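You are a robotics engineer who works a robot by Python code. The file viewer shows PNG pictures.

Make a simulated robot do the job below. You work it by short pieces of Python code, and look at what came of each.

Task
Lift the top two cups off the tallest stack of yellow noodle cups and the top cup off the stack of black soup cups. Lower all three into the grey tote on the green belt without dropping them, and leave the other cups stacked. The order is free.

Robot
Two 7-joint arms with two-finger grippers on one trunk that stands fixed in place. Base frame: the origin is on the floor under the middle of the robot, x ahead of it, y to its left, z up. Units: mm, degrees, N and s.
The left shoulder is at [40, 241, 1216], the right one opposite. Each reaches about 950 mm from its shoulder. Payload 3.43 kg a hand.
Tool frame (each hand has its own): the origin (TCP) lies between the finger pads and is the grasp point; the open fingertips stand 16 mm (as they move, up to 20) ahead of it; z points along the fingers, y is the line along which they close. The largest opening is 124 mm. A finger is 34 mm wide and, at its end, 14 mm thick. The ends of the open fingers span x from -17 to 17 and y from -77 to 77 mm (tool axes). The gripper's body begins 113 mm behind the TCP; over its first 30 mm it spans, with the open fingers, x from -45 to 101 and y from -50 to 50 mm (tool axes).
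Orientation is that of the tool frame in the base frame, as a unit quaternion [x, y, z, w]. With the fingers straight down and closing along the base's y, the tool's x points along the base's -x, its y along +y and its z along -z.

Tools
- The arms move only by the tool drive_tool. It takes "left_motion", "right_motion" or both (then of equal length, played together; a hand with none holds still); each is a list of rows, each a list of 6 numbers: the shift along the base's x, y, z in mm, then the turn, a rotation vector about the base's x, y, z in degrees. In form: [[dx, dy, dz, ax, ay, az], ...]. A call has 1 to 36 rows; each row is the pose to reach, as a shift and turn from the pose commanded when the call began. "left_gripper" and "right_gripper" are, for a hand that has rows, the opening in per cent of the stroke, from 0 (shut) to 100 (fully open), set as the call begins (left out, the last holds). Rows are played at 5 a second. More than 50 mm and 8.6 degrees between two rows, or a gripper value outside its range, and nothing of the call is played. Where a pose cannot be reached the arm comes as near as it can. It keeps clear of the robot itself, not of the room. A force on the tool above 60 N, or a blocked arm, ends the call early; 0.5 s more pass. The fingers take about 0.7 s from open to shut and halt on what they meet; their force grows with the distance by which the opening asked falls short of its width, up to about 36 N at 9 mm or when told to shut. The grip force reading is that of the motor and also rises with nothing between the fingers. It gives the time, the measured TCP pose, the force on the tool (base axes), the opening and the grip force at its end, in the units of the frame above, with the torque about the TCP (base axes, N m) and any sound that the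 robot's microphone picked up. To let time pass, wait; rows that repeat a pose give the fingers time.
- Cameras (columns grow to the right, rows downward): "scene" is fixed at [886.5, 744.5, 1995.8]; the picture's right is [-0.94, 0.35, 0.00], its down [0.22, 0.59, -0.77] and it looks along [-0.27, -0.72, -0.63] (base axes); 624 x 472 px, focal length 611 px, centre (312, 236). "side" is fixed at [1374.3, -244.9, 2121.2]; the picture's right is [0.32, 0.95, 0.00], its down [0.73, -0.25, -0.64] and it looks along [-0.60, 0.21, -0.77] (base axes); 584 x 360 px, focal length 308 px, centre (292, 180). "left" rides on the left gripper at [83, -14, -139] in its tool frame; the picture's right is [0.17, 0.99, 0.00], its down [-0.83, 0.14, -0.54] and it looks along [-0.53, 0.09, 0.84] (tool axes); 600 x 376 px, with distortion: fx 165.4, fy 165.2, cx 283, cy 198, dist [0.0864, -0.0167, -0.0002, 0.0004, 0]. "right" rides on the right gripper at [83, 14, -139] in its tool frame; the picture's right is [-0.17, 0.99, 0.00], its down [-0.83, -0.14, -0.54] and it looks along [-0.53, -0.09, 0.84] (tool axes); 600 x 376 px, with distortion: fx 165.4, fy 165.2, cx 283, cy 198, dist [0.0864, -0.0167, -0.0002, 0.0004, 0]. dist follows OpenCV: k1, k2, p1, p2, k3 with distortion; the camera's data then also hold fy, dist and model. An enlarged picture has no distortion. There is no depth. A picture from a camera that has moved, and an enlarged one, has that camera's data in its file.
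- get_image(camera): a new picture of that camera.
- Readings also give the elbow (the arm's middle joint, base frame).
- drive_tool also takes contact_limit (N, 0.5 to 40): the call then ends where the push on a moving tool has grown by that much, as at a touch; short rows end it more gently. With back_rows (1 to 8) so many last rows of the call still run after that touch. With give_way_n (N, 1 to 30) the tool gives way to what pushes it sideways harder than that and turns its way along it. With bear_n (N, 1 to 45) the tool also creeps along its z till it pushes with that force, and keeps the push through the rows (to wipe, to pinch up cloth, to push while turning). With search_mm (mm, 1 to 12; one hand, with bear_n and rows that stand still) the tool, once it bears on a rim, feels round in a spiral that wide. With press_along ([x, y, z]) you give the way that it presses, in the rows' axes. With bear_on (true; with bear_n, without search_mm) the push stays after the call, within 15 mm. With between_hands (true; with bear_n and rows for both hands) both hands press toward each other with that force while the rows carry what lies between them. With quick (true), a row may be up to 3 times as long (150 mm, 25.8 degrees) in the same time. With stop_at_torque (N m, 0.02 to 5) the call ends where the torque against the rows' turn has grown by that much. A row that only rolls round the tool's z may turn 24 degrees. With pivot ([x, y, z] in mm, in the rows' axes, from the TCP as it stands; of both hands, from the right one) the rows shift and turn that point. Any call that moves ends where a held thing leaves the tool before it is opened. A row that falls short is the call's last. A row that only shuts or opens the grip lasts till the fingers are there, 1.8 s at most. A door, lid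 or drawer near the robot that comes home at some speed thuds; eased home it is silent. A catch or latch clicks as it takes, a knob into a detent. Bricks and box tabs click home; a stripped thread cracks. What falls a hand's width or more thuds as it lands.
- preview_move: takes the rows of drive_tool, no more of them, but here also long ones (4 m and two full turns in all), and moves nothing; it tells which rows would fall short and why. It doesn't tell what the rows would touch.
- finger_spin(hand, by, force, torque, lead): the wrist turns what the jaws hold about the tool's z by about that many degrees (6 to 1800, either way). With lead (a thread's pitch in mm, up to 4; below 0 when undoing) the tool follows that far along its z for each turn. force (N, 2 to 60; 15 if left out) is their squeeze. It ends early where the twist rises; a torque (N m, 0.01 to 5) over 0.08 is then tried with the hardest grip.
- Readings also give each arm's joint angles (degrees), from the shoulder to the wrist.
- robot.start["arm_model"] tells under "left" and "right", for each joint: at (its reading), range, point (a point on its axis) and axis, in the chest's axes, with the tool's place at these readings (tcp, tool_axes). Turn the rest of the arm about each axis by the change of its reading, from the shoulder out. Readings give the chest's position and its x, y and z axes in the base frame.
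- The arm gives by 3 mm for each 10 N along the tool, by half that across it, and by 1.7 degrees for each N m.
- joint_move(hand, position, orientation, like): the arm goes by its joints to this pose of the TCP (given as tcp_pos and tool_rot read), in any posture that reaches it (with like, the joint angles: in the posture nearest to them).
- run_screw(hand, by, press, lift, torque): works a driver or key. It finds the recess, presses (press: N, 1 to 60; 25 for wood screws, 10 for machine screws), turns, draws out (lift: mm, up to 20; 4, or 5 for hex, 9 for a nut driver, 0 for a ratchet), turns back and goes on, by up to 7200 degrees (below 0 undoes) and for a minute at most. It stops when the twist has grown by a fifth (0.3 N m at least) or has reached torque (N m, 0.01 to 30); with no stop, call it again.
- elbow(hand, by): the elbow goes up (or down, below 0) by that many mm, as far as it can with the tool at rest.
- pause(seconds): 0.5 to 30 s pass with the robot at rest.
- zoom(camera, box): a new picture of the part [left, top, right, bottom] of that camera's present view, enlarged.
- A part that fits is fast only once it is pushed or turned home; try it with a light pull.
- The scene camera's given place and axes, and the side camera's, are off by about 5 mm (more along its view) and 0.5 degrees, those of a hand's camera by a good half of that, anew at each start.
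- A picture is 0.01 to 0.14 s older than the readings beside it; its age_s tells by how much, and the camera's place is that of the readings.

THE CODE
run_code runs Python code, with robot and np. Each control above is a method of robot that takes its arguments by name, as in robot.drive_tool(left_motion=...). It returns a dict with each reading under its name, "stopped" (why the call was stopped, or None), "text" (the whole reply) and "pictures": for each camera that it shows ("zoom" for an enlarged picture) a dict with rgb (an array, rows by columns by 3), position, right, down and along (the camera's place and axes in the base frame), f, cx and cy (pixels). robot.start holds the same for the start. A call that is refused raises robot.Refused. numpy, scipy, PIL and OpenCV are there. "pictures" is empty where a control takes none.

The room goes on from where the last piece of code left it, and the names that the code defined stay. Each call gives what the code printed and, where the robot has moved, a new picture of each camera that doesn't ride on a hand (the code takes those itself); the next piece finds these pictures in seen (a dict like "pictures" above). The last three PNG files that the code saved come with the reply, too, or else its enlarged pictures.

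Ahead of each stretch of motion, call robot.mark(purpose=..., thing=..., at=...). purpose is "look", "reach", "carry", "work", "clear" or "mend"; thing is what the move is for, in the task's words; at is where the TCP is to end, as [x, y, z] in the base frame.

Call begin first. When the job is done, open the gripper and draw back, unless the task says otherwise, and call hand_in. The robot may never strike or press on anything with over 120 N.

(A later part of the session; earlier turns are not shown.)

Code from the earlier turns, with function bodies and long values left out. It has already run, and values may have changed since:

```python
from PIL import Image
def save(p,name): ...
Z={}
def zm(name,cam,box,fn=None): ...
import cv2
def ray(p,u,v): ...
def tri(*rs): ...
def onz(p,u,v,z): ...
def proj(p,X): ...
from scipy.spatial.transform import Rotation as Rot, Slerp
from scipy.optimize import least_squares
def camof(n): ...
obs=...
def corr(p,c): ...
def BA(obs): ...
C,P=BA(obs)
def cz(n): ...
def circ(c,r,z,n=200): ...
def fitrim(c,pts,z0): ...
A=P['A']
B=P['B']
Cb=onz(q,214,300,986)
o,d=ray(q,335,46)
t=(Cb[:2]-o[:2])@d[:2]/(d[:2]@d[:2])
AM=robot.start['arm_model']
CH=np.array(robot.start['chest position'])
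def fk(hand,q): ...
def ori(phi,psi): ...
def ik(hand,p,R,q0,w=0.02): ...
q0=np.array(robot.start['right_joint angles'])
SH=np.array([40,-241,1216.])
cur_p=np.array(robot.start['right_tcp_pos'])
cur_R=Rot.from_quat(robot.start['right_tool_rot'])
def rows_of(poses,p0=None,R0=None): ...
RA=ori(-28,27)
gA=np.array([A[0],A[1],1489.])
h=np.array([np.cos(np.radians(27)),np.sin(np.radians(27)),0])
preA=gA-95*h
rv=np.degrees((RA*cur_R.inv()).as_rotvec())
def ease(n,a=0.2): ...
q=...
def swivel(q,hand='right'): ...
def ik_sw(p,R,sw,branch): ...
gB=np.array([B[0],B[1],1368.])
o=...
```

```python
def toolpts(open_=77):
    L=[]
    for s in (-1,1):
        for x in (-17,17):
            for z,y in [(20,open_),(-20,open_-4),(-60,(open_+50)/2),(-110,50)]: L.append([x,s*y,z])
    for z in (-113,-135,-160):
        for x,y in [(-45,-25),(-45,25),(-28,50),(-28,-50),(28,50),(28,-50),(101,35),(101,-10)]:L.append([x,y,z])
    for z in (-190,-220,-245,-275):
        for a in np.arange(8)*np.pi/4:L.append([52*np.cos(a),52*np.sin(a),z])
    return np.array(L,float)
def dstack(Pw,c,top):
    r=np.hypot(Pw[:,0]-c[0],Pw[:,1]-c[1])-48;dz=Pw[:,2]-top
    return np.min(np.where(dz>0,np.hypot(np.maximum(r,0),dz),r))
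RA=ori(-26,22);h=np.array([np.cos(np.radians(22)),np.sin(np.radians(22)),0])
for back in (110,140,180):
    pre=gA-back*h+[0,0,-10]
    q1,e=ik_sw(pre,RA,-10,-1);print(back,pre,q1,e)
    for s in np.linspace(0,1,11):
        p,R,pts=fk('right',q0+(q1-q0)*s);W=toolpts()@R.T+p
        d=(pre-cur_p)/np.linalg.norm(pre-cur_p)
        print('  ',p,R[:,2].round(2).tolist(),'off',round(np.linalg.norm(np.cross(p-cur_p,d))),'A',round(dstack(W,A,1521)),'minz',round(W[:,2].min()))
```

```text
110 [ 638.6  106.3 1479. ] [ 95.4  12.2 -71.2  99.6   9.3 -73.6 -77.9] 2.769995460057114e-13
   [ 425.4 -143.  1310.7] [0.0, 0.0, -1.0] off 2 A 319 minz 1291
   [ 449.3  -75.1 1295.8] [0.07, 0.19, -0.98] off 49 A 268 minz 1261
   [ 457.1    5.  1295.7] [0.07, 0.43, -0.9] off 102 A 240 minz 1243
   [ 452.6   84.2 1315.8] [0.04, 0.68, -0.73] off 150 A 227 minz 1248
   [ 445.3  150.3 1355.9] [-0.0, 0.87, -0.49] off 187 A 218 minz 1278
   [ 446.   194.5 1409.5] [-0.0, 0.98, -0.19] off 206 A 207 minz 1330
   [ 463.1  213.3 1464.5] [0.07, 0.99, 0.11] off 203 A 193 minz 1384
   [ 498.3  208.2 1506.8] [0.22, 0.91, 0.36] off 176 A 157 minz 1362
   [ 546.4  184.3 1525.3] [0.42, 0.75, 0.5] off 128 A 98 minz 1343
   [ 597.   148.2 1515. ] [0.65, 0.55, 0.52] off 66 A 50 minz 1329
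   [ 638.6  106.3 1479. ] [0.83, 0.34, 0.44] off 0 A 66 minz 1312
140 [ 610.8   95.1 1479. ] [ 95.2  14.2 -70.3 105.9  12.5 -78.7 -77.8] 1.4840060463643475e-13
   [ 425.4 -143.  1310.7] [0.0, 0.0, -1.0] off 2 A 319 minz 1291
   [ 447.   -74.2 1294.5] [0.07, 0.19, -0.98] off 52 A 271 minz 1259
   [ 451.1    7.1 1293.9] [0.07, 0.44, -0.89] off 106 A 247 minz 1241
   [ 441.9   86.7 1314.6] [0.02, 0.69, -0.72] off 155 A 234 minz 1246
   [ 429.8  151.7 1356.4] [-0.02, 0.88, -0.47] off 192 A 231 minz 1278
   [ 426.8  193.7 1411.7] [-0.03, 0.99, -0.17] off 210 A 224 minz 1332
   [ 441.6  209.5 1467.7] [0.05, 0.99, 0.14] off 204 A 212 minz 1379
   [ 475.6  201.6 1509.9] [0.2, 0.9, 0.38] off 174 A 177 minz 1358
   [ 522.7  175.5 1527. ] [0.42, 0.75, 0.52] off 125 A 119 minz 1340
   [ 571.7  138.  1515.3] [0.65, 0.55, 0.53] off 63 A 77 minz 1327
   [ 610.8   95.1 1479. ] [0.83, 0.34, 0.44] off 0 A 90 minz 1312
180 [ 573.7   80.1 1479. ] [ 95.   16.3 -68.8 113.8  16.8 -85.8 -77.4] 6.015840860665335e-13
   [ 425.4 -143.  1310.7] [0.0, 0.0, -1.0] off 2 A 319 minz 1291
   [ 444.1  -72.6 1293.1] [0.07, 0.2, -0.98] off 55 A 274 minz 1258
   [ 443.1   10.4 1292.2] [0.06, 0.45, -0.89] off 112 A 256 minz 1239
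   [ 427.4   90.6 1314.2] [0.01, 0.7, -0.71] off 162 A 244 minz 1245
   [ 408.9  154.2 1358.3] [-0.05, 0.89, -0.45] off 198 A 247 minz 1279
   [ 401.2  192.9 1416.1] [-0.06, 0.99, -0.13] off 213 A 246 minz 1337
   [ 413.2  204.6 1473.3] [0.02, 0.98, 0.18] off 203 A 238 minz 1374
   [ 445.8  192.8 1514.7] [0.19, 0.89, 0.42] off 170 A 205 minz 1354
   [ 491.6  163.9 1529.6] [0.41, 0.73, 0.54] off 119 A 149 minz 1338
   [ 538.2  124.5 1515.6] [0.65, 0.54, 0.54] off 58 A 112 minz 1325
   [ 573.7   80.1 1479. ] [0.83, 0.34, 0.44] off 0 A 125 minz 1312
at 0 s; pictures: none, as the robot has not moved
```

```python
LP=np.array(robot.start['left_tcp_pos']);LR=Rot.from_quat(robot.start['left_tool_rot']).as_matrix();LW=toolpts()@LR.T+LP
from scipy.spatial.distance import cdist
for psi in (25,32,40):
  for back in (140,):
    for sw in (-50,-30,-10,15,35):
        RA=ori(-26,psi);h=np.array([np.cos(np.radians(psi)),np.sin(np.radians(psi)),0])
        pre=gA-back*h+[0,0,-25]
        q1,e=ik_sw(pre,RA,sw,-1);qg,_=ik_sw(gA,RA,sw,-1);qu,_=ik_sw(gA+[0,0,95],RA,sw,-1)
        off=0;da=999;dl=999;mz=9999;L=0;pp=cur_p
        for s in np.linspace(0,1,21):
            p,R,pts=fk('right',q0+(q1-q0)*s);W=toolpts()@R.T+p
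            d=(pre-cur_p)/np.linalg.norm(pre-cur_p);L+=np.linalg.norm(p-pp);pp=p
            off=max(off,np.linalg.norm(np.cross(p-cur_p,d)));da=min(da,dstack(W,A,1521));dl=min(dl,cdist(W,LW).min());mz=min(mz,W[:,2].min())
        print(psi,back,sw,q1.round(0),qg[4:].round(0),qu[4:].round(0),'off %d A %d left %d minz %d len %d'%(off,da,dl,mz,L))
```

```text
25 140 -50 [  68.   -0.  -41.  108.    5.  -65. -118.] [  -8.  -40. -117.] [   1.  -39. -125.] off 287 A 88 left 12 minz 1227 len 850
25 140 -30 [ 80.  10. -55. 108.   7. -70. -97.] [ -7. -45. -96.] [   3.  -41. -106.] off 241 A 81 left 37 minz 1230 len 749
25 140 -10 [ 94.  17. -71. 108.  10. -74. -77.] [ -4. -49. -77.] [  6. -42. -88.] off 205 A 73 left 70 minz 1234 len 670
25 140 15 [114.  20. -94. 108.  15. -78. -52.] [  2. -53. -54.] [ 10. -43. -65.] off 177 A 62 left 75 minz 1238 len 605
25 140 35 [ 130.   16. -112.  108.   19.  -80.  -33.] [  7. -56. -37.] [ 13. -43. -48.] off 172 A 54 left 68 minz 1239 len 579
32 140 -50 [  68.    5.  -39.  108.   13.  -56. -122.] [   0.  -32. -124.] [  12.  -32. -133.] off 283 A 86 left 6 minz 1231 len 821
32 140 -30 [ 80.  16. -54. 108.   9. -57. -99.] [ -5. -35. -98.] [   9.  -32. -110.] off 235 A 80 left 39 minz 1232 len 713
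32 140 -10 [ 94.  23. -72. 108.   7. -60. -76.] [ -7. -39. -75.] [  6. -32. -88.] off 197 A 71 left 82 minz 1233 len 628
32 140 15 [115.  25. -96. 108.   6. -65. -49.] [ -6. -44. -48.] [  3. -33. -60.] off 166 A 60 left 98 minz 1235 len 560
32 140 35 [ 131.   21. -115.  108.    8.  -69.  -28.] [ -3. -48. -29.] [  1. -35. -38.] off 160 A 50 left 91 minz 1233 len 537
40 140 -50 [  68.   11.  -37.  106.   23.  -44. -129.] [  16.  -23. -138.] [  30.  -25. -149.] off 276 A 86 left 14 minz 1238 len 793
40 140 -30 [  79.   21.  -53.  106.   11.  -42. -102.] [  -2.  -23. -102.] [  19.  -21. -121.] off 225 A 79 left 38 minz 1235 len 672
40 140 -10 [ 94.  28. -73. 106.   1. -43. -74.] [-15. -26. -69.] [  4. -19. -87.] off 181 A 67 left 103 minz 1234 len 577
40 140 15 [116.  30. -99. 106.  -7. -50. -41.] [-20. -34. -36.] [-13. -22. -46.] off 147 A 55 left 128 minz 1232 len 508
40 140 35 [ 132.   24. -120.  106.   -9.  -58.  -17.] [-19. -41. -15.] [-19. -27. -18.] off 141 A 45 left 126 minz 1229 len 490
at 0 s; pictures: none, as the robot has not moved
```

```python
psiA=32;phiA=-26
RA=ori(phiA,psiA);hA=np.array([np.cos(np.radians(psiA)),np.sin(np.radians(psiA)),0])
pre=gA-165*hA+[0,0,-25]
q1,e=ik_sw(pre,RA,15,-1);print(q1,e)
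print(min(dstack(toolpts()@fk('right',q0+(q1-q0)*s)[1].T+fk('right',q0+(q1-q0)*s)[0],A,1521) for s in np.linspace(0,1,41)))
robot.mark(purpose='reach',thing='top cup of the tallest stack of yellow noodle cups',at=[float(v) for v in gA])
r=robot.joint_move(hand='right',position=[float(v) for v in pre],orientation=[float(v) for v in RA.as_quat()],like=[float(v) for v in q1])
print(r['text'])
cur_p=pre.copy();cur_R=RA
p=robot.get_image(camera='right')['pictures']['right'];Z['right1']=p;save(p,'r.png')
zm('right1z','right',[190,130,390,270])
```

```text
[116.   27.7 -96.2 112.9   8.3 -67.4 -49.1] 3.572797309569431e-13
82.53204427003618
Traceback (most recent call last):
  File "code14", line 8, in <module>
    r=robot.joint_move(hand='right',position=[float(v) for v in pre],orientation=[float(v) for v in RA.as_quat()],like=[float(v) for v in q1])
Refused: it found no way there; nothing moved
at 0 s; pictures: scene, side
```

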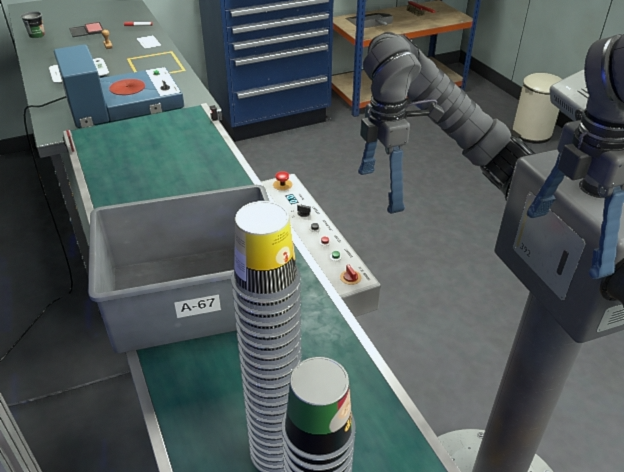

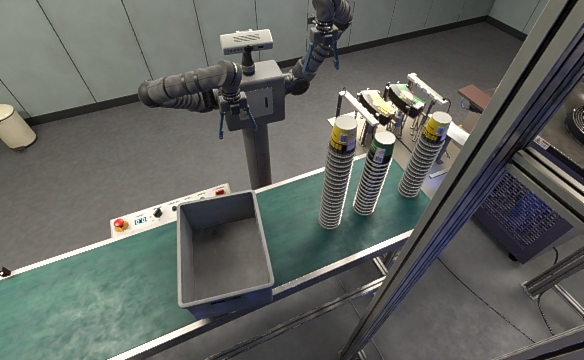

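```python
def pv(poses):
    return robot.preview_move(right_motion=rows_of(poses))['text']
def jpath(qa,qb,ss):
    out=[]
    for s in ss:
        p,R,_=fk('right',qa+(qb-qa)*s);out.append((p,Rot.from_matrix(R)))
    return out
def lin(a,b,ss):
    rv=(b[1]*a[1].inv()).as_rotvec()
    return [(a[0]+(np.array(b[0])-a[0])*s,Rot.from_rotvec(rv*s)*a[1]) for s in ss]
def probe(poses):
    p,R=poses[-1]
    for sg in (1,-1):
        t=pv(poses+[(p,R*Rot.from_rotvec([0,0,np.radians(sg*20*k)])) for k in range(1,15)])
        print('   roll',sg,t[-200:] if 'every' in t else t[t.find('('):][:90])
ss=np.linspace(0,1,19)[1:]
pathJ=jpath(q0,q1,ss);pathL=lin((cur_p,cur_R),(pre,RA),ss)
tail=[(gA,RA),(gA+[0,0,100],RA),(np.array([770,-50,1560.]),ori(-10,15)),(np.array([790,-220,1350.]),ori(35,0)),(np.array([790,-250,1200.]),ori(60,-5)),(np.array([810,-255,1030.]),ori(71,-5))]
for nm,pa in [('J',pathJ),('L',pathL)]:
    print(nm,pv(pa),'|',pv(pa+tail));probe(pa+tail[:1])
print(min(p[2] for p,R in pathJ),max(np.linalg.norm(a[0]-b[0]) for a,b in zip(pathJ,pathL)))
```

```text
J every row is in reach | every row is in reach
   roll 1 every row is in reach
   roll -1 (row 29: joint 3, 7 at its end (1 is at the shoulder); short by 2.0 mm and 21.0 degrees; a
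L every row is in reach | every row is in reach
   roll 1 every row is in reach
   roll -1 (row 29: joint 3, 7 at its end (1 is at the shoulder); short by 2.0 mm and 21.0 degrees; a
1289.019847431251 186.53706274434415
at 0 s; pictures: scene, side
```

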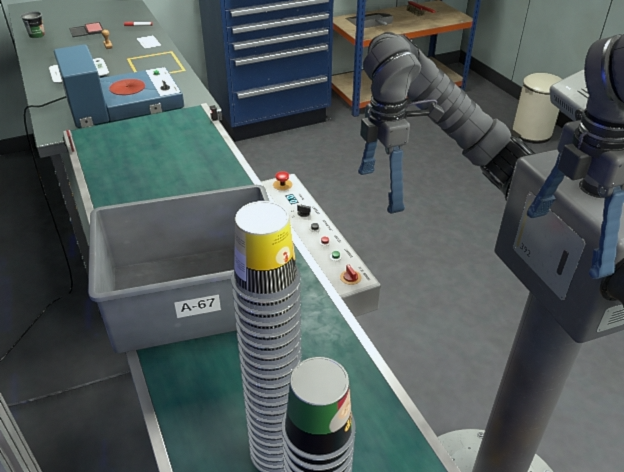

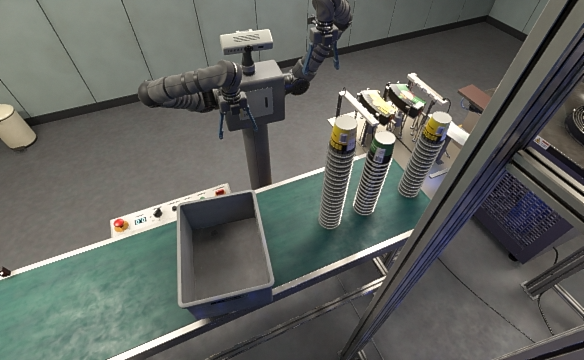

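```python
print('start swivel',swivel(q0))
def sing(p,R):
    z=R.as_matrix()[:,2];w=p-245*z;e=w-334*z
    n=(w-SH)/np.linalg.norm(w-SH);out=np.cross(n,[0,0,1]);out/=np.linalg.norm(out);up=np.cross(out,n)
    return round(np.linalg.norm(e-SH)-367.6),round(np.degrees(np.arctan2((e-SH)@up,(e-SH)@out))),round(np.linalg.norm(w-SH))
for back in (165,120):
    pre=gA-back*hA+[0,0,-20]
    pa=lin((cur_p,cur_R),(pre,RA),ease(28))
    print(back,[sing(*a) for a in pa[::2]])
    rr=np.array(rows_of(pa));print(np.linalg.norm(np.diff(rr[:,3:],axis=0),axis=1).max(),pv(pa),min(dstack(toolpts()@R.as_matrix().T+p,A,1521) for p,R in pa))
    for sg in (1,-1):
        t=pv(pa+[(pre,RA*Rot.from_rotvec([0,0,np.radians(sg*30*k)])) for k in range(1,9)]);print(sg,t)
```

```text
start swivel 13.03715331371751
165 [(414, 89, 523), (421, 83, 531), (430, 72, 544), (427, 57, 553), (407, 44, 553), (369, 34, 543), (314, 25, 526), (243, 18, 503), (155, 12, 477), (55, 8, 452), (-55, 3, 434), (-166, -5, 428), (-230, -22, 434), (-245, -48, 441)]
7.276523417273835 every row is in reach 111.40291725387473
1 every row is in reach
-1 right hand would fall short: row 35, 36 (row 35: joint 3, 7 at its end (1 is at the shoulder); short by 1.0 mm and 28.0 degrees; another posture of the arm reaches the last pose)
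120 [(414, 89, 523), (422, 83, 532), (432, 72, 547), (431, 58, 559), (412, 45, 561), (375, 34, 555), (320, 26, 540), (249, 19, 521), (162, 13, 499), (62, 8, 479), (-45, 2, 466), (-146, -8, 465), (-196, -30, 475), (-203, -57, 483)]
7.276523417273835 every row is in reach 73.95420110423186
1 every row is in reach
-1 right hand would fall short: row 35, 36 (row 35: joint 3, 7 at its end (1 is at the shoulder); short by 1.0 mm and 29.0 degrees; another posture of the arm reaches the last pose)
at 0 s; pictures: scene, side
```

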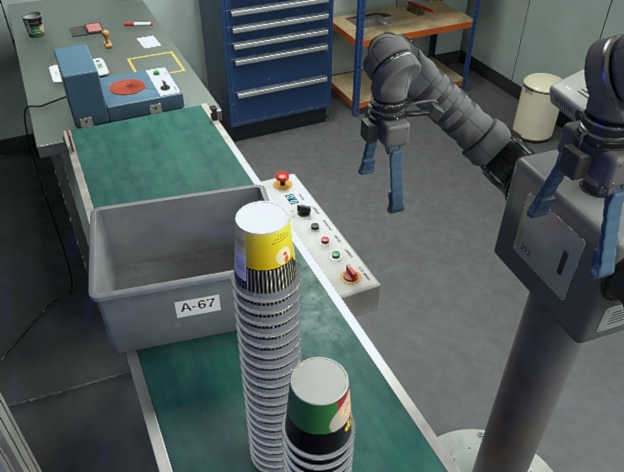

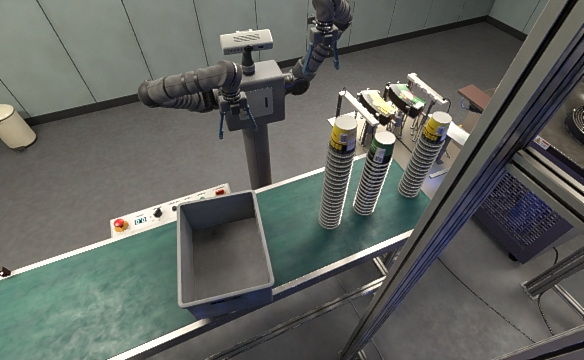

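```python
def go(poses,grip=None,**kw):
    global cur_p,cur_R,last
    a=dict(right_motion=rows_of(poses),**kw)
    if grip is not None:a['right_gripper']=float(grip)
    r=robot.drive_tool(**a);last=r
    if r['stopped']:
        cur_p=np.array(r['right_tcp_pos']);cur_R=Rot.from_quat(r['right_tool_rot'])
    else:
        cur_p=np.array(poses[-1][0],float);cur_R=poses[-1][1]
    print('\n'.join(l for l in r['text'].split('\n') if not l.startswith(('left','chest'))))
    print('err',np.array(r['right_tcp_pos'])-poses[-1][0],np.degrees((Rot.from_quat(r['right_tool_rot'])*poses[-1][1].inv()).as_rotvec()))
    return r
pre=gA-130*hA+[0,0,-15]
pa=lin((cur_p,cur_R),(pre,RA),ease(28))
assert 'every' in pv(pa)
robot.mark(purpose='reach',thing='top cup of the tallest stack of yellow noodle cups',at=[float(v) for v in gA])
r=go(pa,grip=88)
p=robot.get_image(camera='right')['pictures']['right'];Z['right1']=p;save(p,'r.png')
zm('right1z','right',[180,135,380,275]);
```

```text
time: 6.6
right_tcp_pos: [630.3, 77.2, 1476.0]
right_tool_rot: [0.509, 0.145, 0.816, -0.234]
right_force: [0.4, -0.7, 0.1]
right_ft_torque: [0.0, -0.01, -0.06]
right_width: 108.7
right_grasp_force: 0.0
right_joint angles: [115.8, 23.9, -96.1, 104.9, 6.5, -62.6, -49.6]
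right_elbow: [353.0, -360.4, 1362.5]
right joints allow a turn about the tool's z of: [230.0, -180.0]
err [-0.  -1.4  2. ] [ 0.1 -0.1 -0.1]
right1z 451.1 307.6 169.8 (377, 600, 3)
at 7 s; pictures: scene, side, r.png, right1z.png
```

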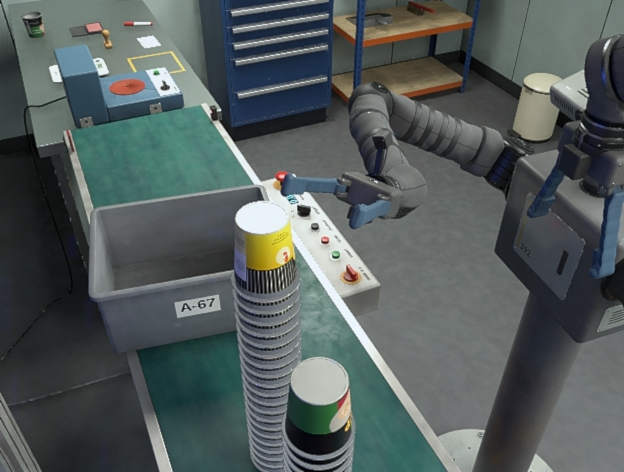

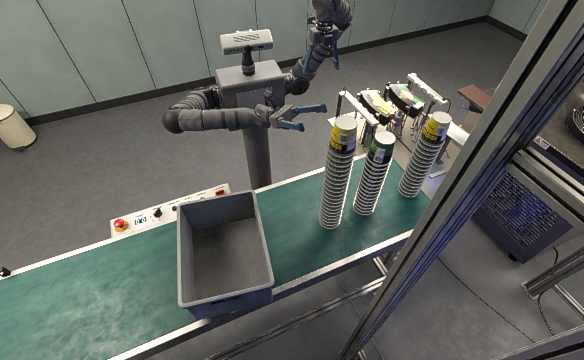

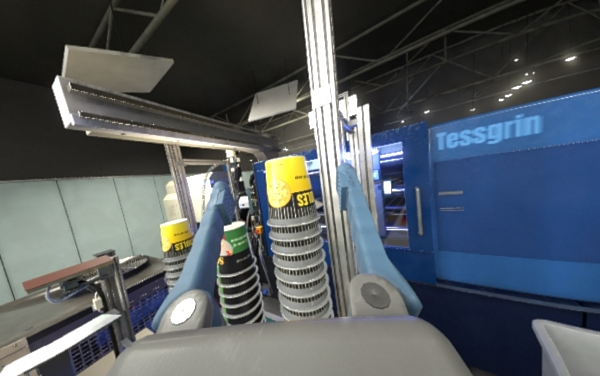

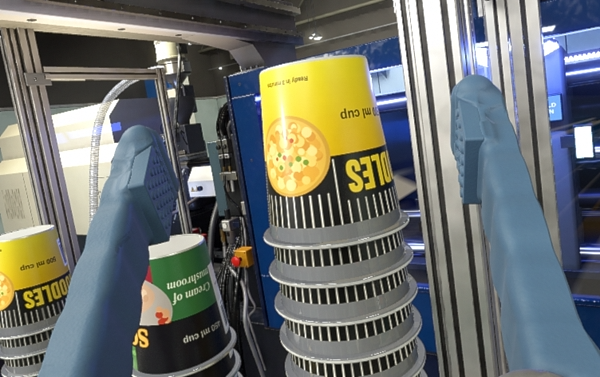

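```python
def overlay(n,curves,fn,sc=2):
    im=cv2.resize(Z[n]['rgb'],None,fx=sc,fy=sc,interpolation=cv2.INTER_CUBIC)
    for cu in curves:
        uv=proj(cz(n),cu)*sc
        cv2.polylines(im,[np.round(uv).astype(np.int32)],False,(255,0,255),1)
    Image.fromarray(im).save(fn)
obs['A'].append(('right1z',313,63));obs['B'].append(('right1z',162,247))
overlay('right1z',[circ(A,34.4,1521.5),circ(A,48,1419.7),circ(A,48,1397.7),circ(B,35,1398),circ([704,568],34.4,1403)],'o.png')
tp=np.array(last['right_tcp_pos']);tR=Rot.from_quat(last['right_tool_rot']).as_matrix()
print(proj(cz('right1z'),np.array([[0,-54.3,0],[0,54.3,0],[17,-62,12],[17,62,12]])@tR.T+tp))
zm('scene2','scene',[225,150,410,290]);zm('side2','side',[262,92,372,160]);
```

```text
[[161.  178. ]
 [459.6 134.6]
 [134.6 125.7]
 [472.9  72.6]]
scene2 2058.5 293.5 289.9 (472, 624, 3)
side2 1628.9 159.6 465.9 (360, 584, 3)
at 7 s; pictures: o.png, scene2.png, side2.png
```

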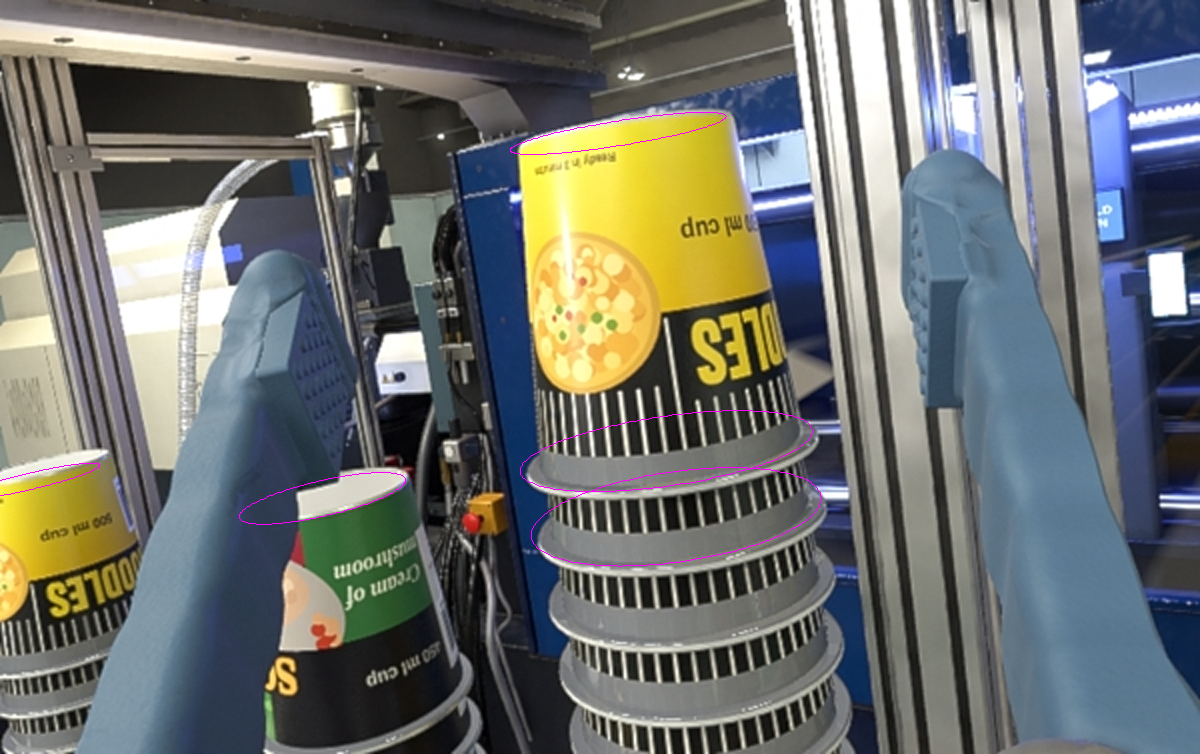

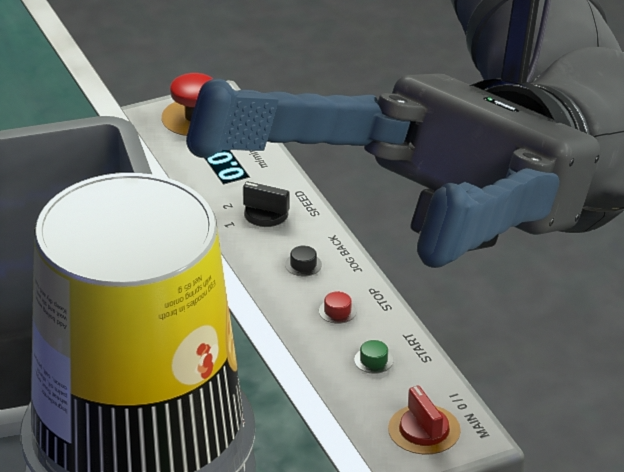

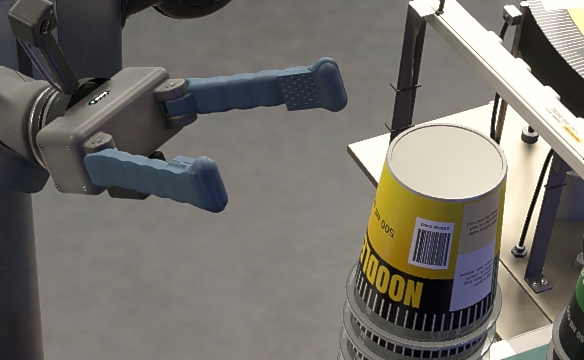

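```python
C,P=BA(obs)
for a,b in [((209,118),(211,184)),((436,225),(331,85))]:
    X,e=tri(ray(cz('scene2'),*a),ray(cz('side2'),*b));print(tR.T@(X-tp),e)
def ontool(n,u,v,y):
    o,d=ray(cz(n),u,v);o=tR.T@(o-tp);d=tR.T@d;return o+d*(y-o[1])/d[1]
for uv in [(236,99),(277,99),(269,151),(228,149)]:print(ontool('scene2',*uv,-53))
for uv in [(279,76),(311,73),(319,107),(287,110)]:print(ontool('side2',*uv,53))
print(proj(cz('right1z'),np.array([[10,-62,10],[10,62,10]])@tR.T+tp))
```

```text
[[-3.71, -1.71, -2.98, -0.22, -0.39, -0.51], [-0.51, -0.72, 0.47, 0.1, 0.23, -0.18], [-0.14, 1.56, 1.87, -0.08, 0.04, -0.16], [-2.01, -0.74, -1.54, 0.01, -0.16, -0.07]] 8.717826923543221 1.3451149503579245
A [ 740.9  145.9 1521.9] [2.5 1.5 1.6]
B [ 727.   320.6 1397.7] [2.6 1.9 1.7]
start [ 386.7 -364.   938.5] [2.6 2.3 4.2]
stop [ 392.2 -429.2  938.2] [2.7 2.5 4.3]
one [ 475.5 -563.   938.5] [2.8 3.1 4.3]
two [ 468.9 -587.9  938.2] [2.8 3.2 4.4]
disp [ 451.7 -644.2  937.3] [2.9 3.6 4.6]
main [ 416.8 -276.8  937. ] [2.6 2.  4.1]
lab [ 812.6 -166.2 1080.2] [3.1 2.  3.1]
inb [ 972.  -454.1  987.5] [4.5 4.9 5.4]
c_ll [ 594.6 -426.6 1157.3] [3.2 3.5 3.8]
c_lh [ 622.5 -146.2 1156.8] [3.6 2.1 3.5]
c_hh [1003.3 -180.8 1160.4] [3.8 2.4 3.1]
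c_hl [ 978.8 -460.4 1161.7] [4.1 3.6 4. ]
[-0.1 62.  11.4] [0.2174897414806887, 0.217489741480509]
[ -0.1 -60.9  12.3] [0.6623551254000621, 0.6623551254001658]
[ 56.8 -53.  170.4]
[ 55.9 -53.  145.2]
[ 36.1 -53.  140.6]
[ 38.3 -53.  166.7]
[65.4 53.  84.7]
[ 66.9  53.  108.3]
[ 46.6  53.  106.3]
[44.7 53.  82.3]
[[140.4 140.2]
 [478.4  88.9]]
at 7 s; pictures: none, as the robot has not moved
```

```python
A=P['A'];B=P['B']
off=np.array(last['right_tcp_pos'])-cur_p
gA=np.array([A[0],A[1],1490.])
r=go(lin((cur_p,cur_R),(gA-off,RA),ease(9,.35)))
print(np.array(r['right_tcp_pos'])-gA)
if not r['stopped'] and np.linalg.norm(np.array(r['right_tcp_pos'])-gA)<3:
    r=go([(cur_p,cur_R)],grip=60.5)
zm('right2z','right',[150,110,420,330]);zm('scene3','scene',[205,180,375,330]);zm('side3','side',[290,100,390,170]);
```

```text
time: 8.9
right_tcp_pos: [740.5, 145.9, 1488.3]
right_tool_rot: [0.508, 0.145, 0.816, -0.234]
right_force: [-0.5, 0.2, -0.4]
right_ft_torque: [-0.03, -0.02, 0.02]
right_width: 108.7
right_grasp_force: 0.0
right_joint angles: [112.7, 6.9, -97.6, 71.4, -6.0, -44.3, -46.3]
right_elbow: [382.9, -256.1, 1354.1]
right joints allow a turn about the tool's z of: [210.0, -180.0]
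err [-0.5 -1.5  0.3] [ 0.2 -0.1 -0. ]
[-0.4 -0.  -1.7]
time: 9.7
right_tcp_pos: [740.7, 146.0, 1488.1]
right_tool_rot: [0.51, 0.146, 0.814, -0.234]
right_force: [-0.2, -0.2, -0.6]
right_mean force: [0.23, -0.02, -0.19]
right_ft_torque: [0.01, 0.02, 0.01]
right_width: 75.7
right_grasp_force: 2.4
right_joint angles: [112.6, 6.9, -97.6, 71.3, -6.0, -44.2, -46.3]
right_elbow: [380.2, -252.7, 1353.9]
right joints allow a turn about the tool's z of: [210.0, -180.0]
err [-0.3 -1.4  0.1] [-0.   0.1  0. ]
right2z 292.8 297.0 152.4 (377, 600, 3)
scene3 1921.2 381.2 176.2 (472, 624, 3)
side3 1582.4 45.1 411.4 (360, 584, 3)
at 10 s; pictures: scene, side, right2z.png, scene3.png, side3.png
```

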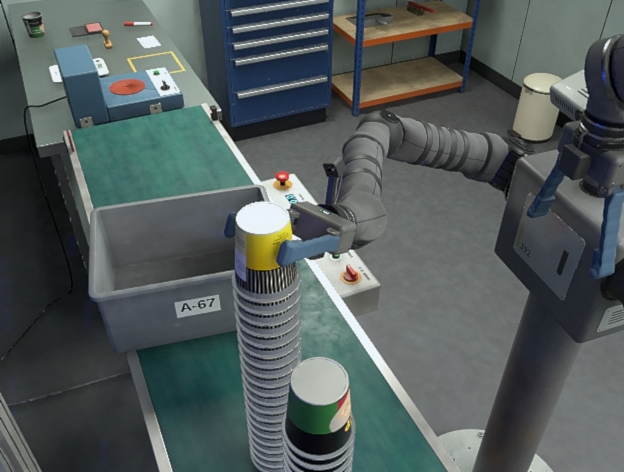

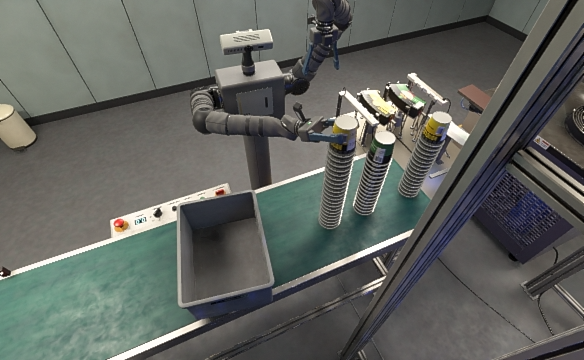

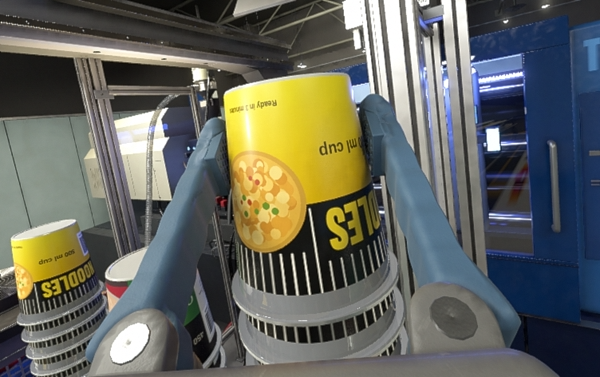

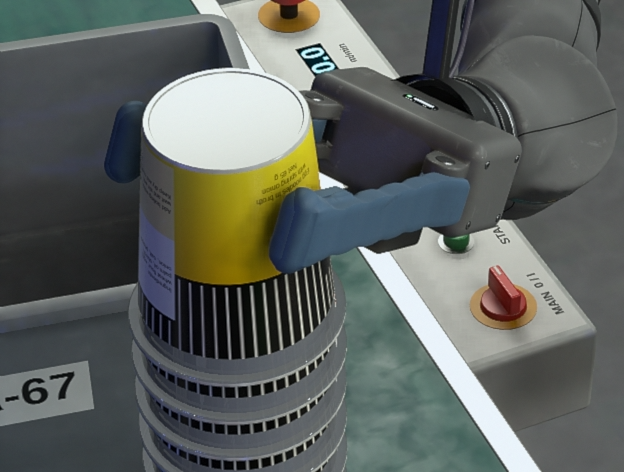

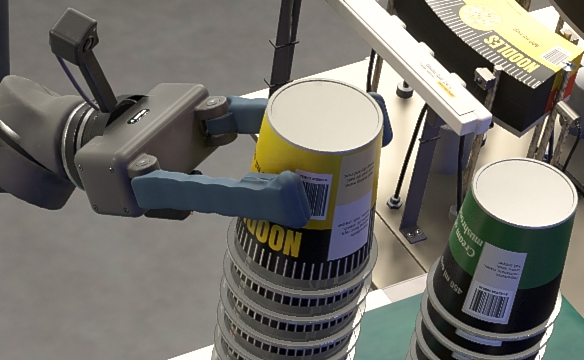

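```python
r=go([(cur_p,cur_R)],grip=58)
robot.mark(purpose='carry',thing='first yellow noodle cup',at=[805.,-368.,1026.])
r=go(lin((cur_p,cur_R),(cur_p+[0,0,22],RA),[.1,.3,.55,.8,1]))
zm('right3z','right',[150,110,420,330]);zm('scene3','scene',[205,170,375,330]);zm('side3','side',[290,100,400,240]);
```

```text
time: 10.6
right_tcp_pos: [740.6, 146.0, 1488.1]
right_tool_rot: [0.51, 0.146, 0.814, -0.234]
right_force: [-0.1, -0.3, -0.2]
right_mean force: [-0.07, -0.07, 0.17]
right_ft_torque: [0.0, 0.01, 0.0]
right_width: 74.7
right_grasp_force: 9.8
right_joint angles: [112.7, 6.9, -97.6, 71.3, -6.0, -44.2, -46.3]
right_elbow: [380.2, -252.7, 1353.9]
right joints allow a turn about the tool's z of: [210.0, -180.0]
err [-0.4 -1.4  0.1] [-0.   0.1  0. ]
time: 12.1
right_tcp_pos: [741.3, 146.0, 1511.8]
right_tool_rot: [0.51, 0.146, 0.814, -0.234]
right_force: [-0.1, 0.3, 0.6]
right_ft_torque: [0.02, 0.0, 0.04]
right_width: 73.5
right_grasp_force: 5.4
right_joint angles: [114.7, 6.3, -97.5, 69.3, -4.2, -42.0, -47.8]
right_elbow: [375.7, -251.5, 1366.5]
right joints allow a turn about the tool's z of: [340.0, -180.0]
err [ 0.3 -1.4  1.8] [-0.   0.1  0. ]
right3z 292.8 297.0 152.4 (377, 600, 3)
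scene3 1801.2 376.9 194.7 (472, 624, 3)
side3 791.2 155.7 205.7 (360, 584, 3)
at 12 s; pictures: scene, side, right3z.png, scene3.png, side3.png
```

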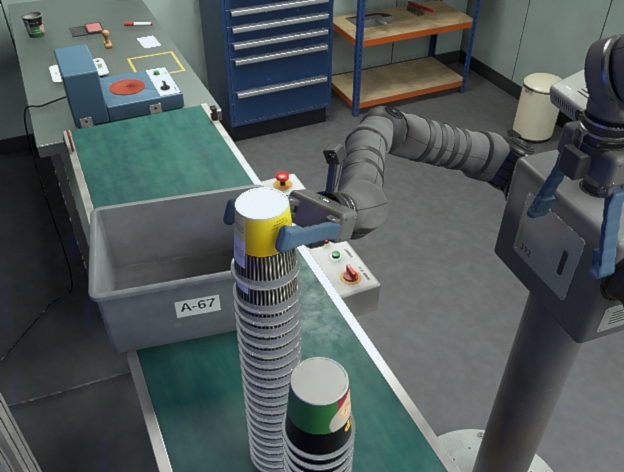

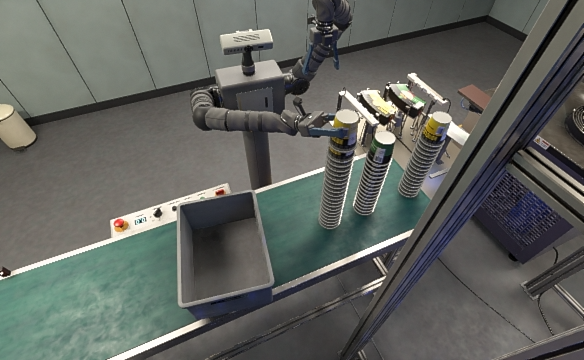

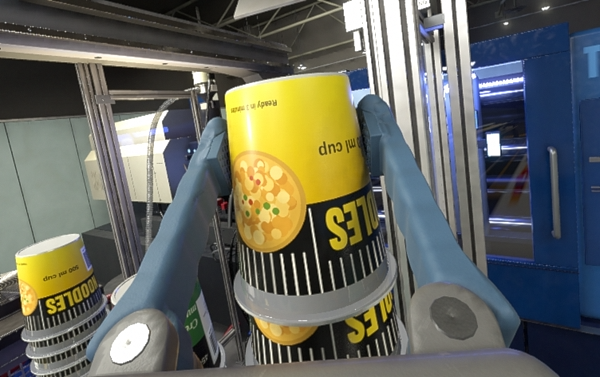

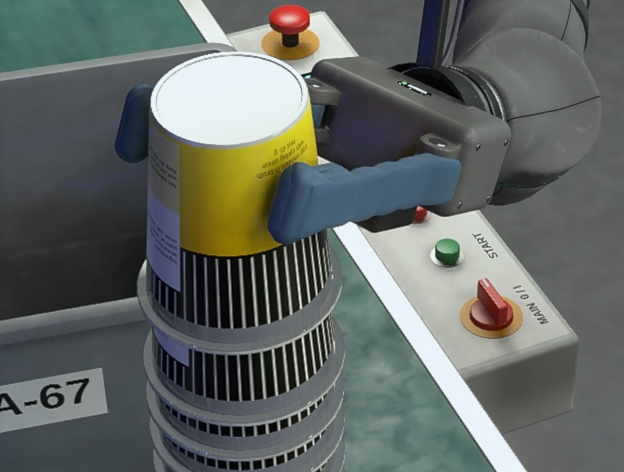

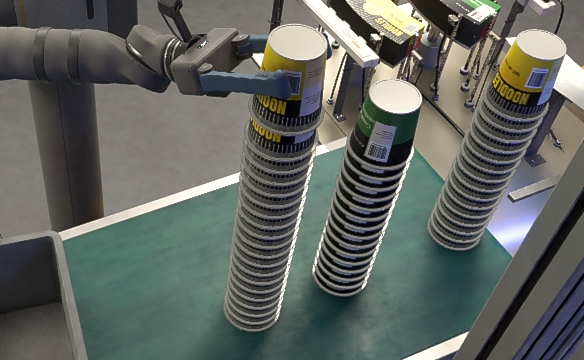

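```python
from scipy.interpolate import PchipInterpolator
TC=np.mean([P[k] for k in P if k.startswith('c_')],axis=0);ta=np.radians(-5.1)
TU=np.array([np.cos(ta),np.sin(ta),0]);TV=np.array([-np.sin(ta),np.cos(ta),0])
def tote(u,v,z): return np.r_[(TC+u*TU+v*TV)[:2],z]
def spl(W,n,a=.22):
    W=np.array(W,float);d=np.diff(W,axis=0);L=np.r_[0,np.cumsum(np.sqrt((d[:,:3]**2).sum(1)+(9*d[:,3:]**2).sum(1)))]
    f=PchipInterpolator(L/L[-1],W,axis=0)
    return [(w[:3],ori(w[3],w[4])) for w in f(np.clip(ease(n,a),0,1))]
def dtote(Pw):
    u=(Pw-TC)@TU;v=(Pw-TC)@TV;z=Pw[:,2]
    inn=np.minimum(184-abs(u),134-abs(v));out=np.maximum(abs(u)-202,abs(v)-152)
    hd=np.maximum(np.maximum(inn,out),0)
    return np.min(np.hypot(hd,np.maximum(z-1161,0)))
def cuppts(phi,depth,H=102):
    ax=np.array([np.cos(np.radians(phi)),0,-np.sin(np.radians(phi))]);e1=np.array([0,1.,0]);e2=np.cross(ax,e1)
    t=np.linspace(0,2*np.pi,40)[:,None];c=np.cos(t)*e1+np.sin(t)*e2
    return np.r_[ax*depth+35*c,ax*(depth-H)+48*c]
def chk(poses,cup=None,open_=56,topA=1500,topB=1398):
    T=toolpts(open_);T=T if cup is None else np.r_[T,cup]
    Ws=[T@R.as_matrix().T+p for p,R in poses]
    print('A',[int(dstack(W,A,topA)) for W in Ws]);print('B',int(min(dstack(W,B,topB) for W in Ws)),'tote',[int(dtote(W)) for W in Ws])
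    print('reach',int(max(np.linalg.norm(p-245*R.as_matrix()[:,2]-SH) for p,R in poses)),'step',max(np.linalg.norm(a[0]-b[0]) for a,b in zip(poses,poses[1:])).round(1),max(np.degrees((a[1]*b[1].inv()).magnitude()) for a,b in zip(poses,poses[1:])).round(1))
up=np.r_[cur_p[:2],1585.]
lift=lin((cur_p,cur_R),(up,RA),ease(7,.3))
def carry(up,phi,psi,u,v,php=65):
    return spl([[*up,phi,psi],[up[0]+9,up[1]-80,up[2]+8,phi+4,psi-5],[775,-100+(v+57)*.4,up[2]-60,phi+24,15],[795,-275+(v+57)*.8,1380,30,2],[*tote(u-12,v+3,1225),php-11,-5],[*tote(u,v,1050),php,-5.1]],32)
ca=carry(up,phiA,psiA,22,-57)
chk(ca,cuppts(phiA,34));t=pv(lift[-1:]+ca);print(t);assert 'every' in t
robot.mark(purpose='carry',thing='first yellow noodle cup',at=[float(v) for v in tote(22,-57,1024)])
r=go(lift)
if not r['stopped'] and r['right_grasp_force']>4:
    r=go(ca)
zm('right4z','right',[100,90,470,330]);zm('scene4','scene',[70,130,310,360]);zm('side4','side',[160,170,290,320]);
```

```text
A [17, 18, 20, 21, 22, 22, 30, 58, 89, 110, 136, 164, 192, 220, 247, 272, 296, 317, 336, 355, 373, 387, 395, 397, 398, 398, 399, 399, 399, 399, 399, 399]
B 144 tote [297, 296, 296, 295, 294, 294, 301, 306, 308, 308, 291, 270, 250, 231, 213, 196, 183, 172, 163, 142, 112, 83, 58, 32, 22, 21, 21, 20, 20, 20, 20, 21]
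reach 685 step 34.9 5.3
every row is in reach
time: 14.0
right_tcp_pos: [739.7, 146.6, 1587.5]
right_tool_rot: [0.51, 0.146, 0.814, -0.234]
right_force: [-0.6, -0.3, 0.2]
right_ft_torque: [-0.01, -0.02, 0.01]
right_width: 73.5
right_grasp_force: 4.8
right_joint angles: [122.4, 2.8, -99.8, 59.7, 2.5, -33.0, -51.4]
right_elbow: [353.6, -228.3, 1407.6]
right joints allow a turn about the tool's z of: [340.0, -170.0]
err [-1.3 -0.8  2.5] [-0.   0.1  0. ]
time: 20.8
right_tcp_pos: [815.6, -364.8, 1052.5]
right_tool_rot: [0.975, -0.046, 0.217, 0.012]
right_force: [0.8, 0.4, 0.7]
right_ft_torque: [-0.04, 0.01, 0.02]
right_width: 73.5
right_grasp_force: 4.9
right_joint angles: [102.9, 24.7, -117.4, 35.8, 128.8, -73.9, -144.6]
right_elbow: [377.5, -368.1, 1279.1]
right joints allow a turn about the tool's z of: [320.0, -30.0]
err [-1.  -2.6  2.5] [-0.2 -0.1 -0.3]
right4z 269.3 297.4 170.4 (377, 600, 3)
scene4 1253.0 562.4 217.5 (472, 624, 3)
side4 738.5 452.8 24.0 (360, 584, 3)
at 21 s; pictures: scene, side, right4z.png, scene4.png, side4.png
```

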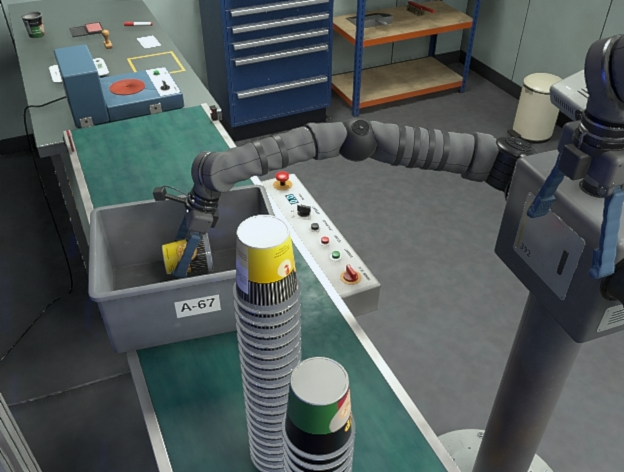

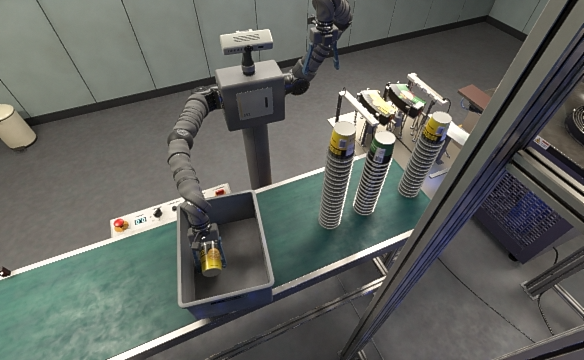

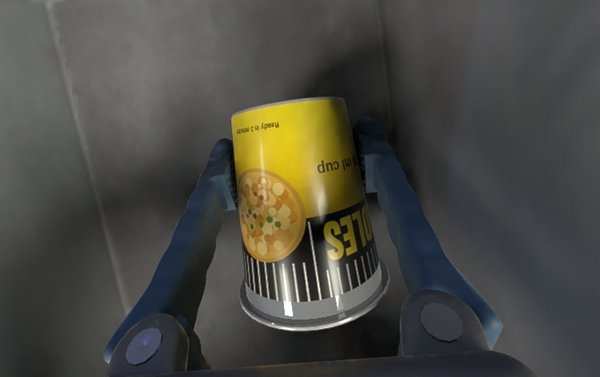

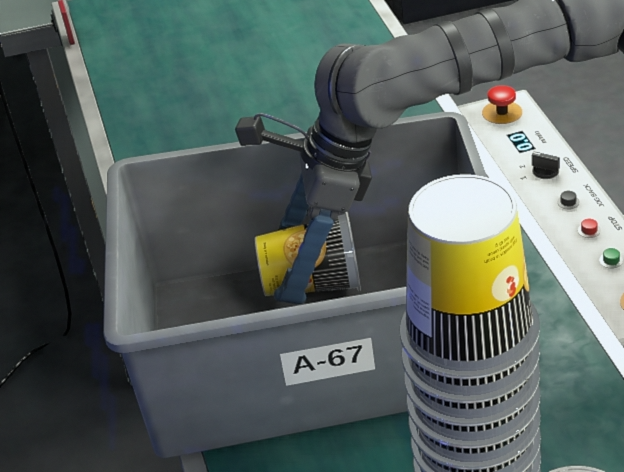

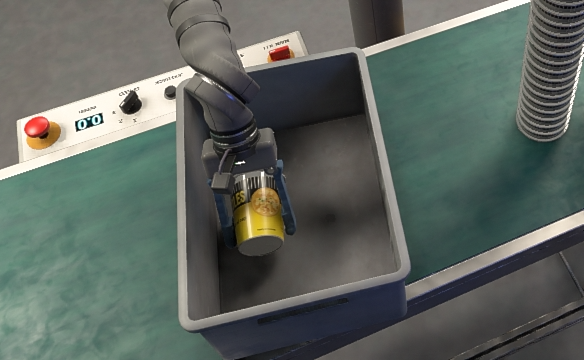

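```python
dn=[(cur_p+[0,min(2.5,d*.25),-d],cur_R) for d in [4,9,13,17,20,22,24,26,27.5,29]]
r=go(dn,contact_limit=3)
zm('right5z','right',[100,90,470,330]);zm('scene5','scene',[140,215,240,295]);
```

```text
time: 23.6
right_tcp_pos: [815.8, -360.6, 1025.0]
right_tool_rot: [0.975, -0.046, 0.216, 0.012]
right_force: [0.6, 0.7, -0.1]
right_ft_torque: [0.0, 0.02, 0.0]
right_width: 72.9
right_grasp_force: 5.0
right_joint angles: [100.8, 25.3, -117.0, 37.6, 126.3, -71.0, -144.0]
right_elbow: [379.2, -373.9, 1265.5]
right joints allow a turn about the tool's z of: [320.0, -30.0]
stopped in row 10 (right hand): the force on the tool changed by as much as was asked; the commanded pose now lies on the row's line, as far along as the tool got
err [-0.8 -0.9  4. ] [-0.2  0.  -0.3]
right5z 269.3 297.4 170.4 (377, 600, 3)
scene5 3602.3 1031.8 123.9 (472, 624, 3)
at 24 s; pictures: scene, side, right5z.png, scene5.png
```

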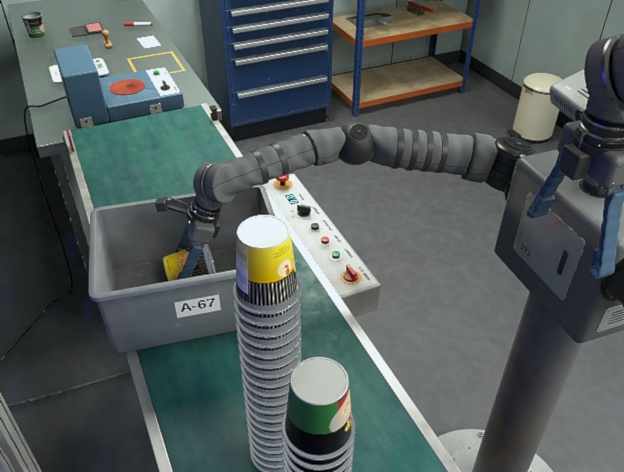

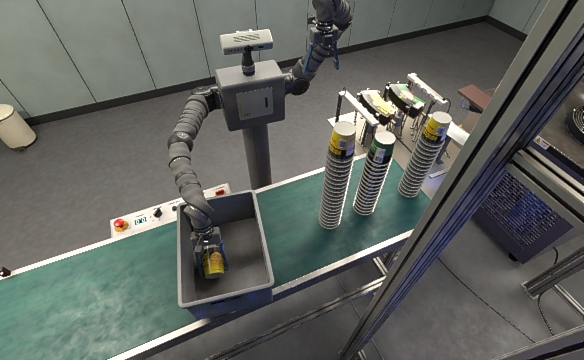

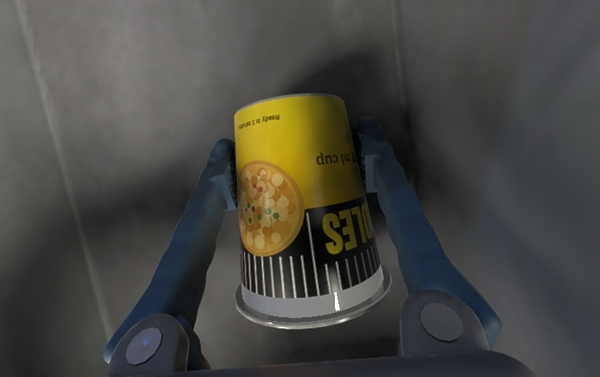

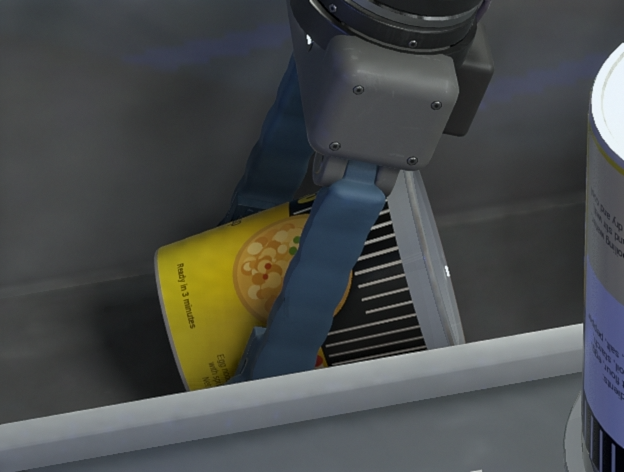

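```python
def out_path(u,v,php,n=11):
    return spl([[*cur_p,php,-5.1],[*(cur_p+[-8,1,60]),php-1,-5.1],[*tote(u-45,v+12,1230),php-18,-3]],n,.3)
ou=out_path(22,-57,65)
robot.mark(purpose='clear',thing='first yellow noodle cup',at=[float(v) for v in ou[-1][0]])
chk(ou,None,63);t=pv(ou);print(t);assert 'every' in t
r=go([(cur_p,cur_R)],grip=76)
r=go(ou)
zm('sideA2','side',[312,110,409,170]);zm('sceneA2','scene',[214,205,320,315]);zm('right6z','right',[100,90,470,330]);
```

```text
A [397, 397, 397, 397, 396, 394, 391, 388, 385, 383, 382]
B 558 tote [15, 15, 15, 15, 16, 17, 19, 23, 36, 46, 50]
reach 682 step 27.8 3.8
every row is in reach
time: 24.3
right_tcp_pos: [815.7, -360.7, 1024.9]
right_tool_rot: [0.975, -0.046, 0.216, 0.012]
right_force: [-0.2, -0.7, 0.3]
right_mean force: [-0.09, 0.02, 0.07]
right_ft_torque: [0.01, -0.01, 0.02]
right_width: 93.9
right_grasp_force: 0.0
right_joint angles: [100.8, 25.4, -117.0, 37.6, 126.3, -71.0, -144.0]
right_elbow: [381.5, -374.0, 1265.5]
right joints allow a turn about the tool's z of: [320.0, -30.0]
err [-0.1 -0.1 -0.1] [0. 0. 0.]
time: 27.2
right_tcp_pos: [774.0, -347.8, 1228.0]
right_tool_rot: [0.93, -0.023, 0.366, 0.009]
right_force: [-0.3, -0.5, 0.3]
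right_ft_torque: [0.0, 0.0, 0.03]
right_width: 93.9
right_grasp_force: 0.1
right_joint angles: [124.6, 39.8, -119.3, 70.8, 111.5, -65.9, -127.8]
right_elbow: [295.2, -453.2, 1369.2]
right joints allow a turn about the tool's z of: [310.0, -40.0]
err [ 1.1 -1.5 -2. ] [0.  0.  0.2]
sideA2 1846.1 -119.0 420.0 (360, 584, 3)
sceneA2 2619.9 505.1 133.0 (472, 624, 3)
right6z 269.3 297.4 170.4 (377, 600, 3)
at 27 s; pictures: scene, side, sideA2.png, sceneA2.png, right6z.png
```

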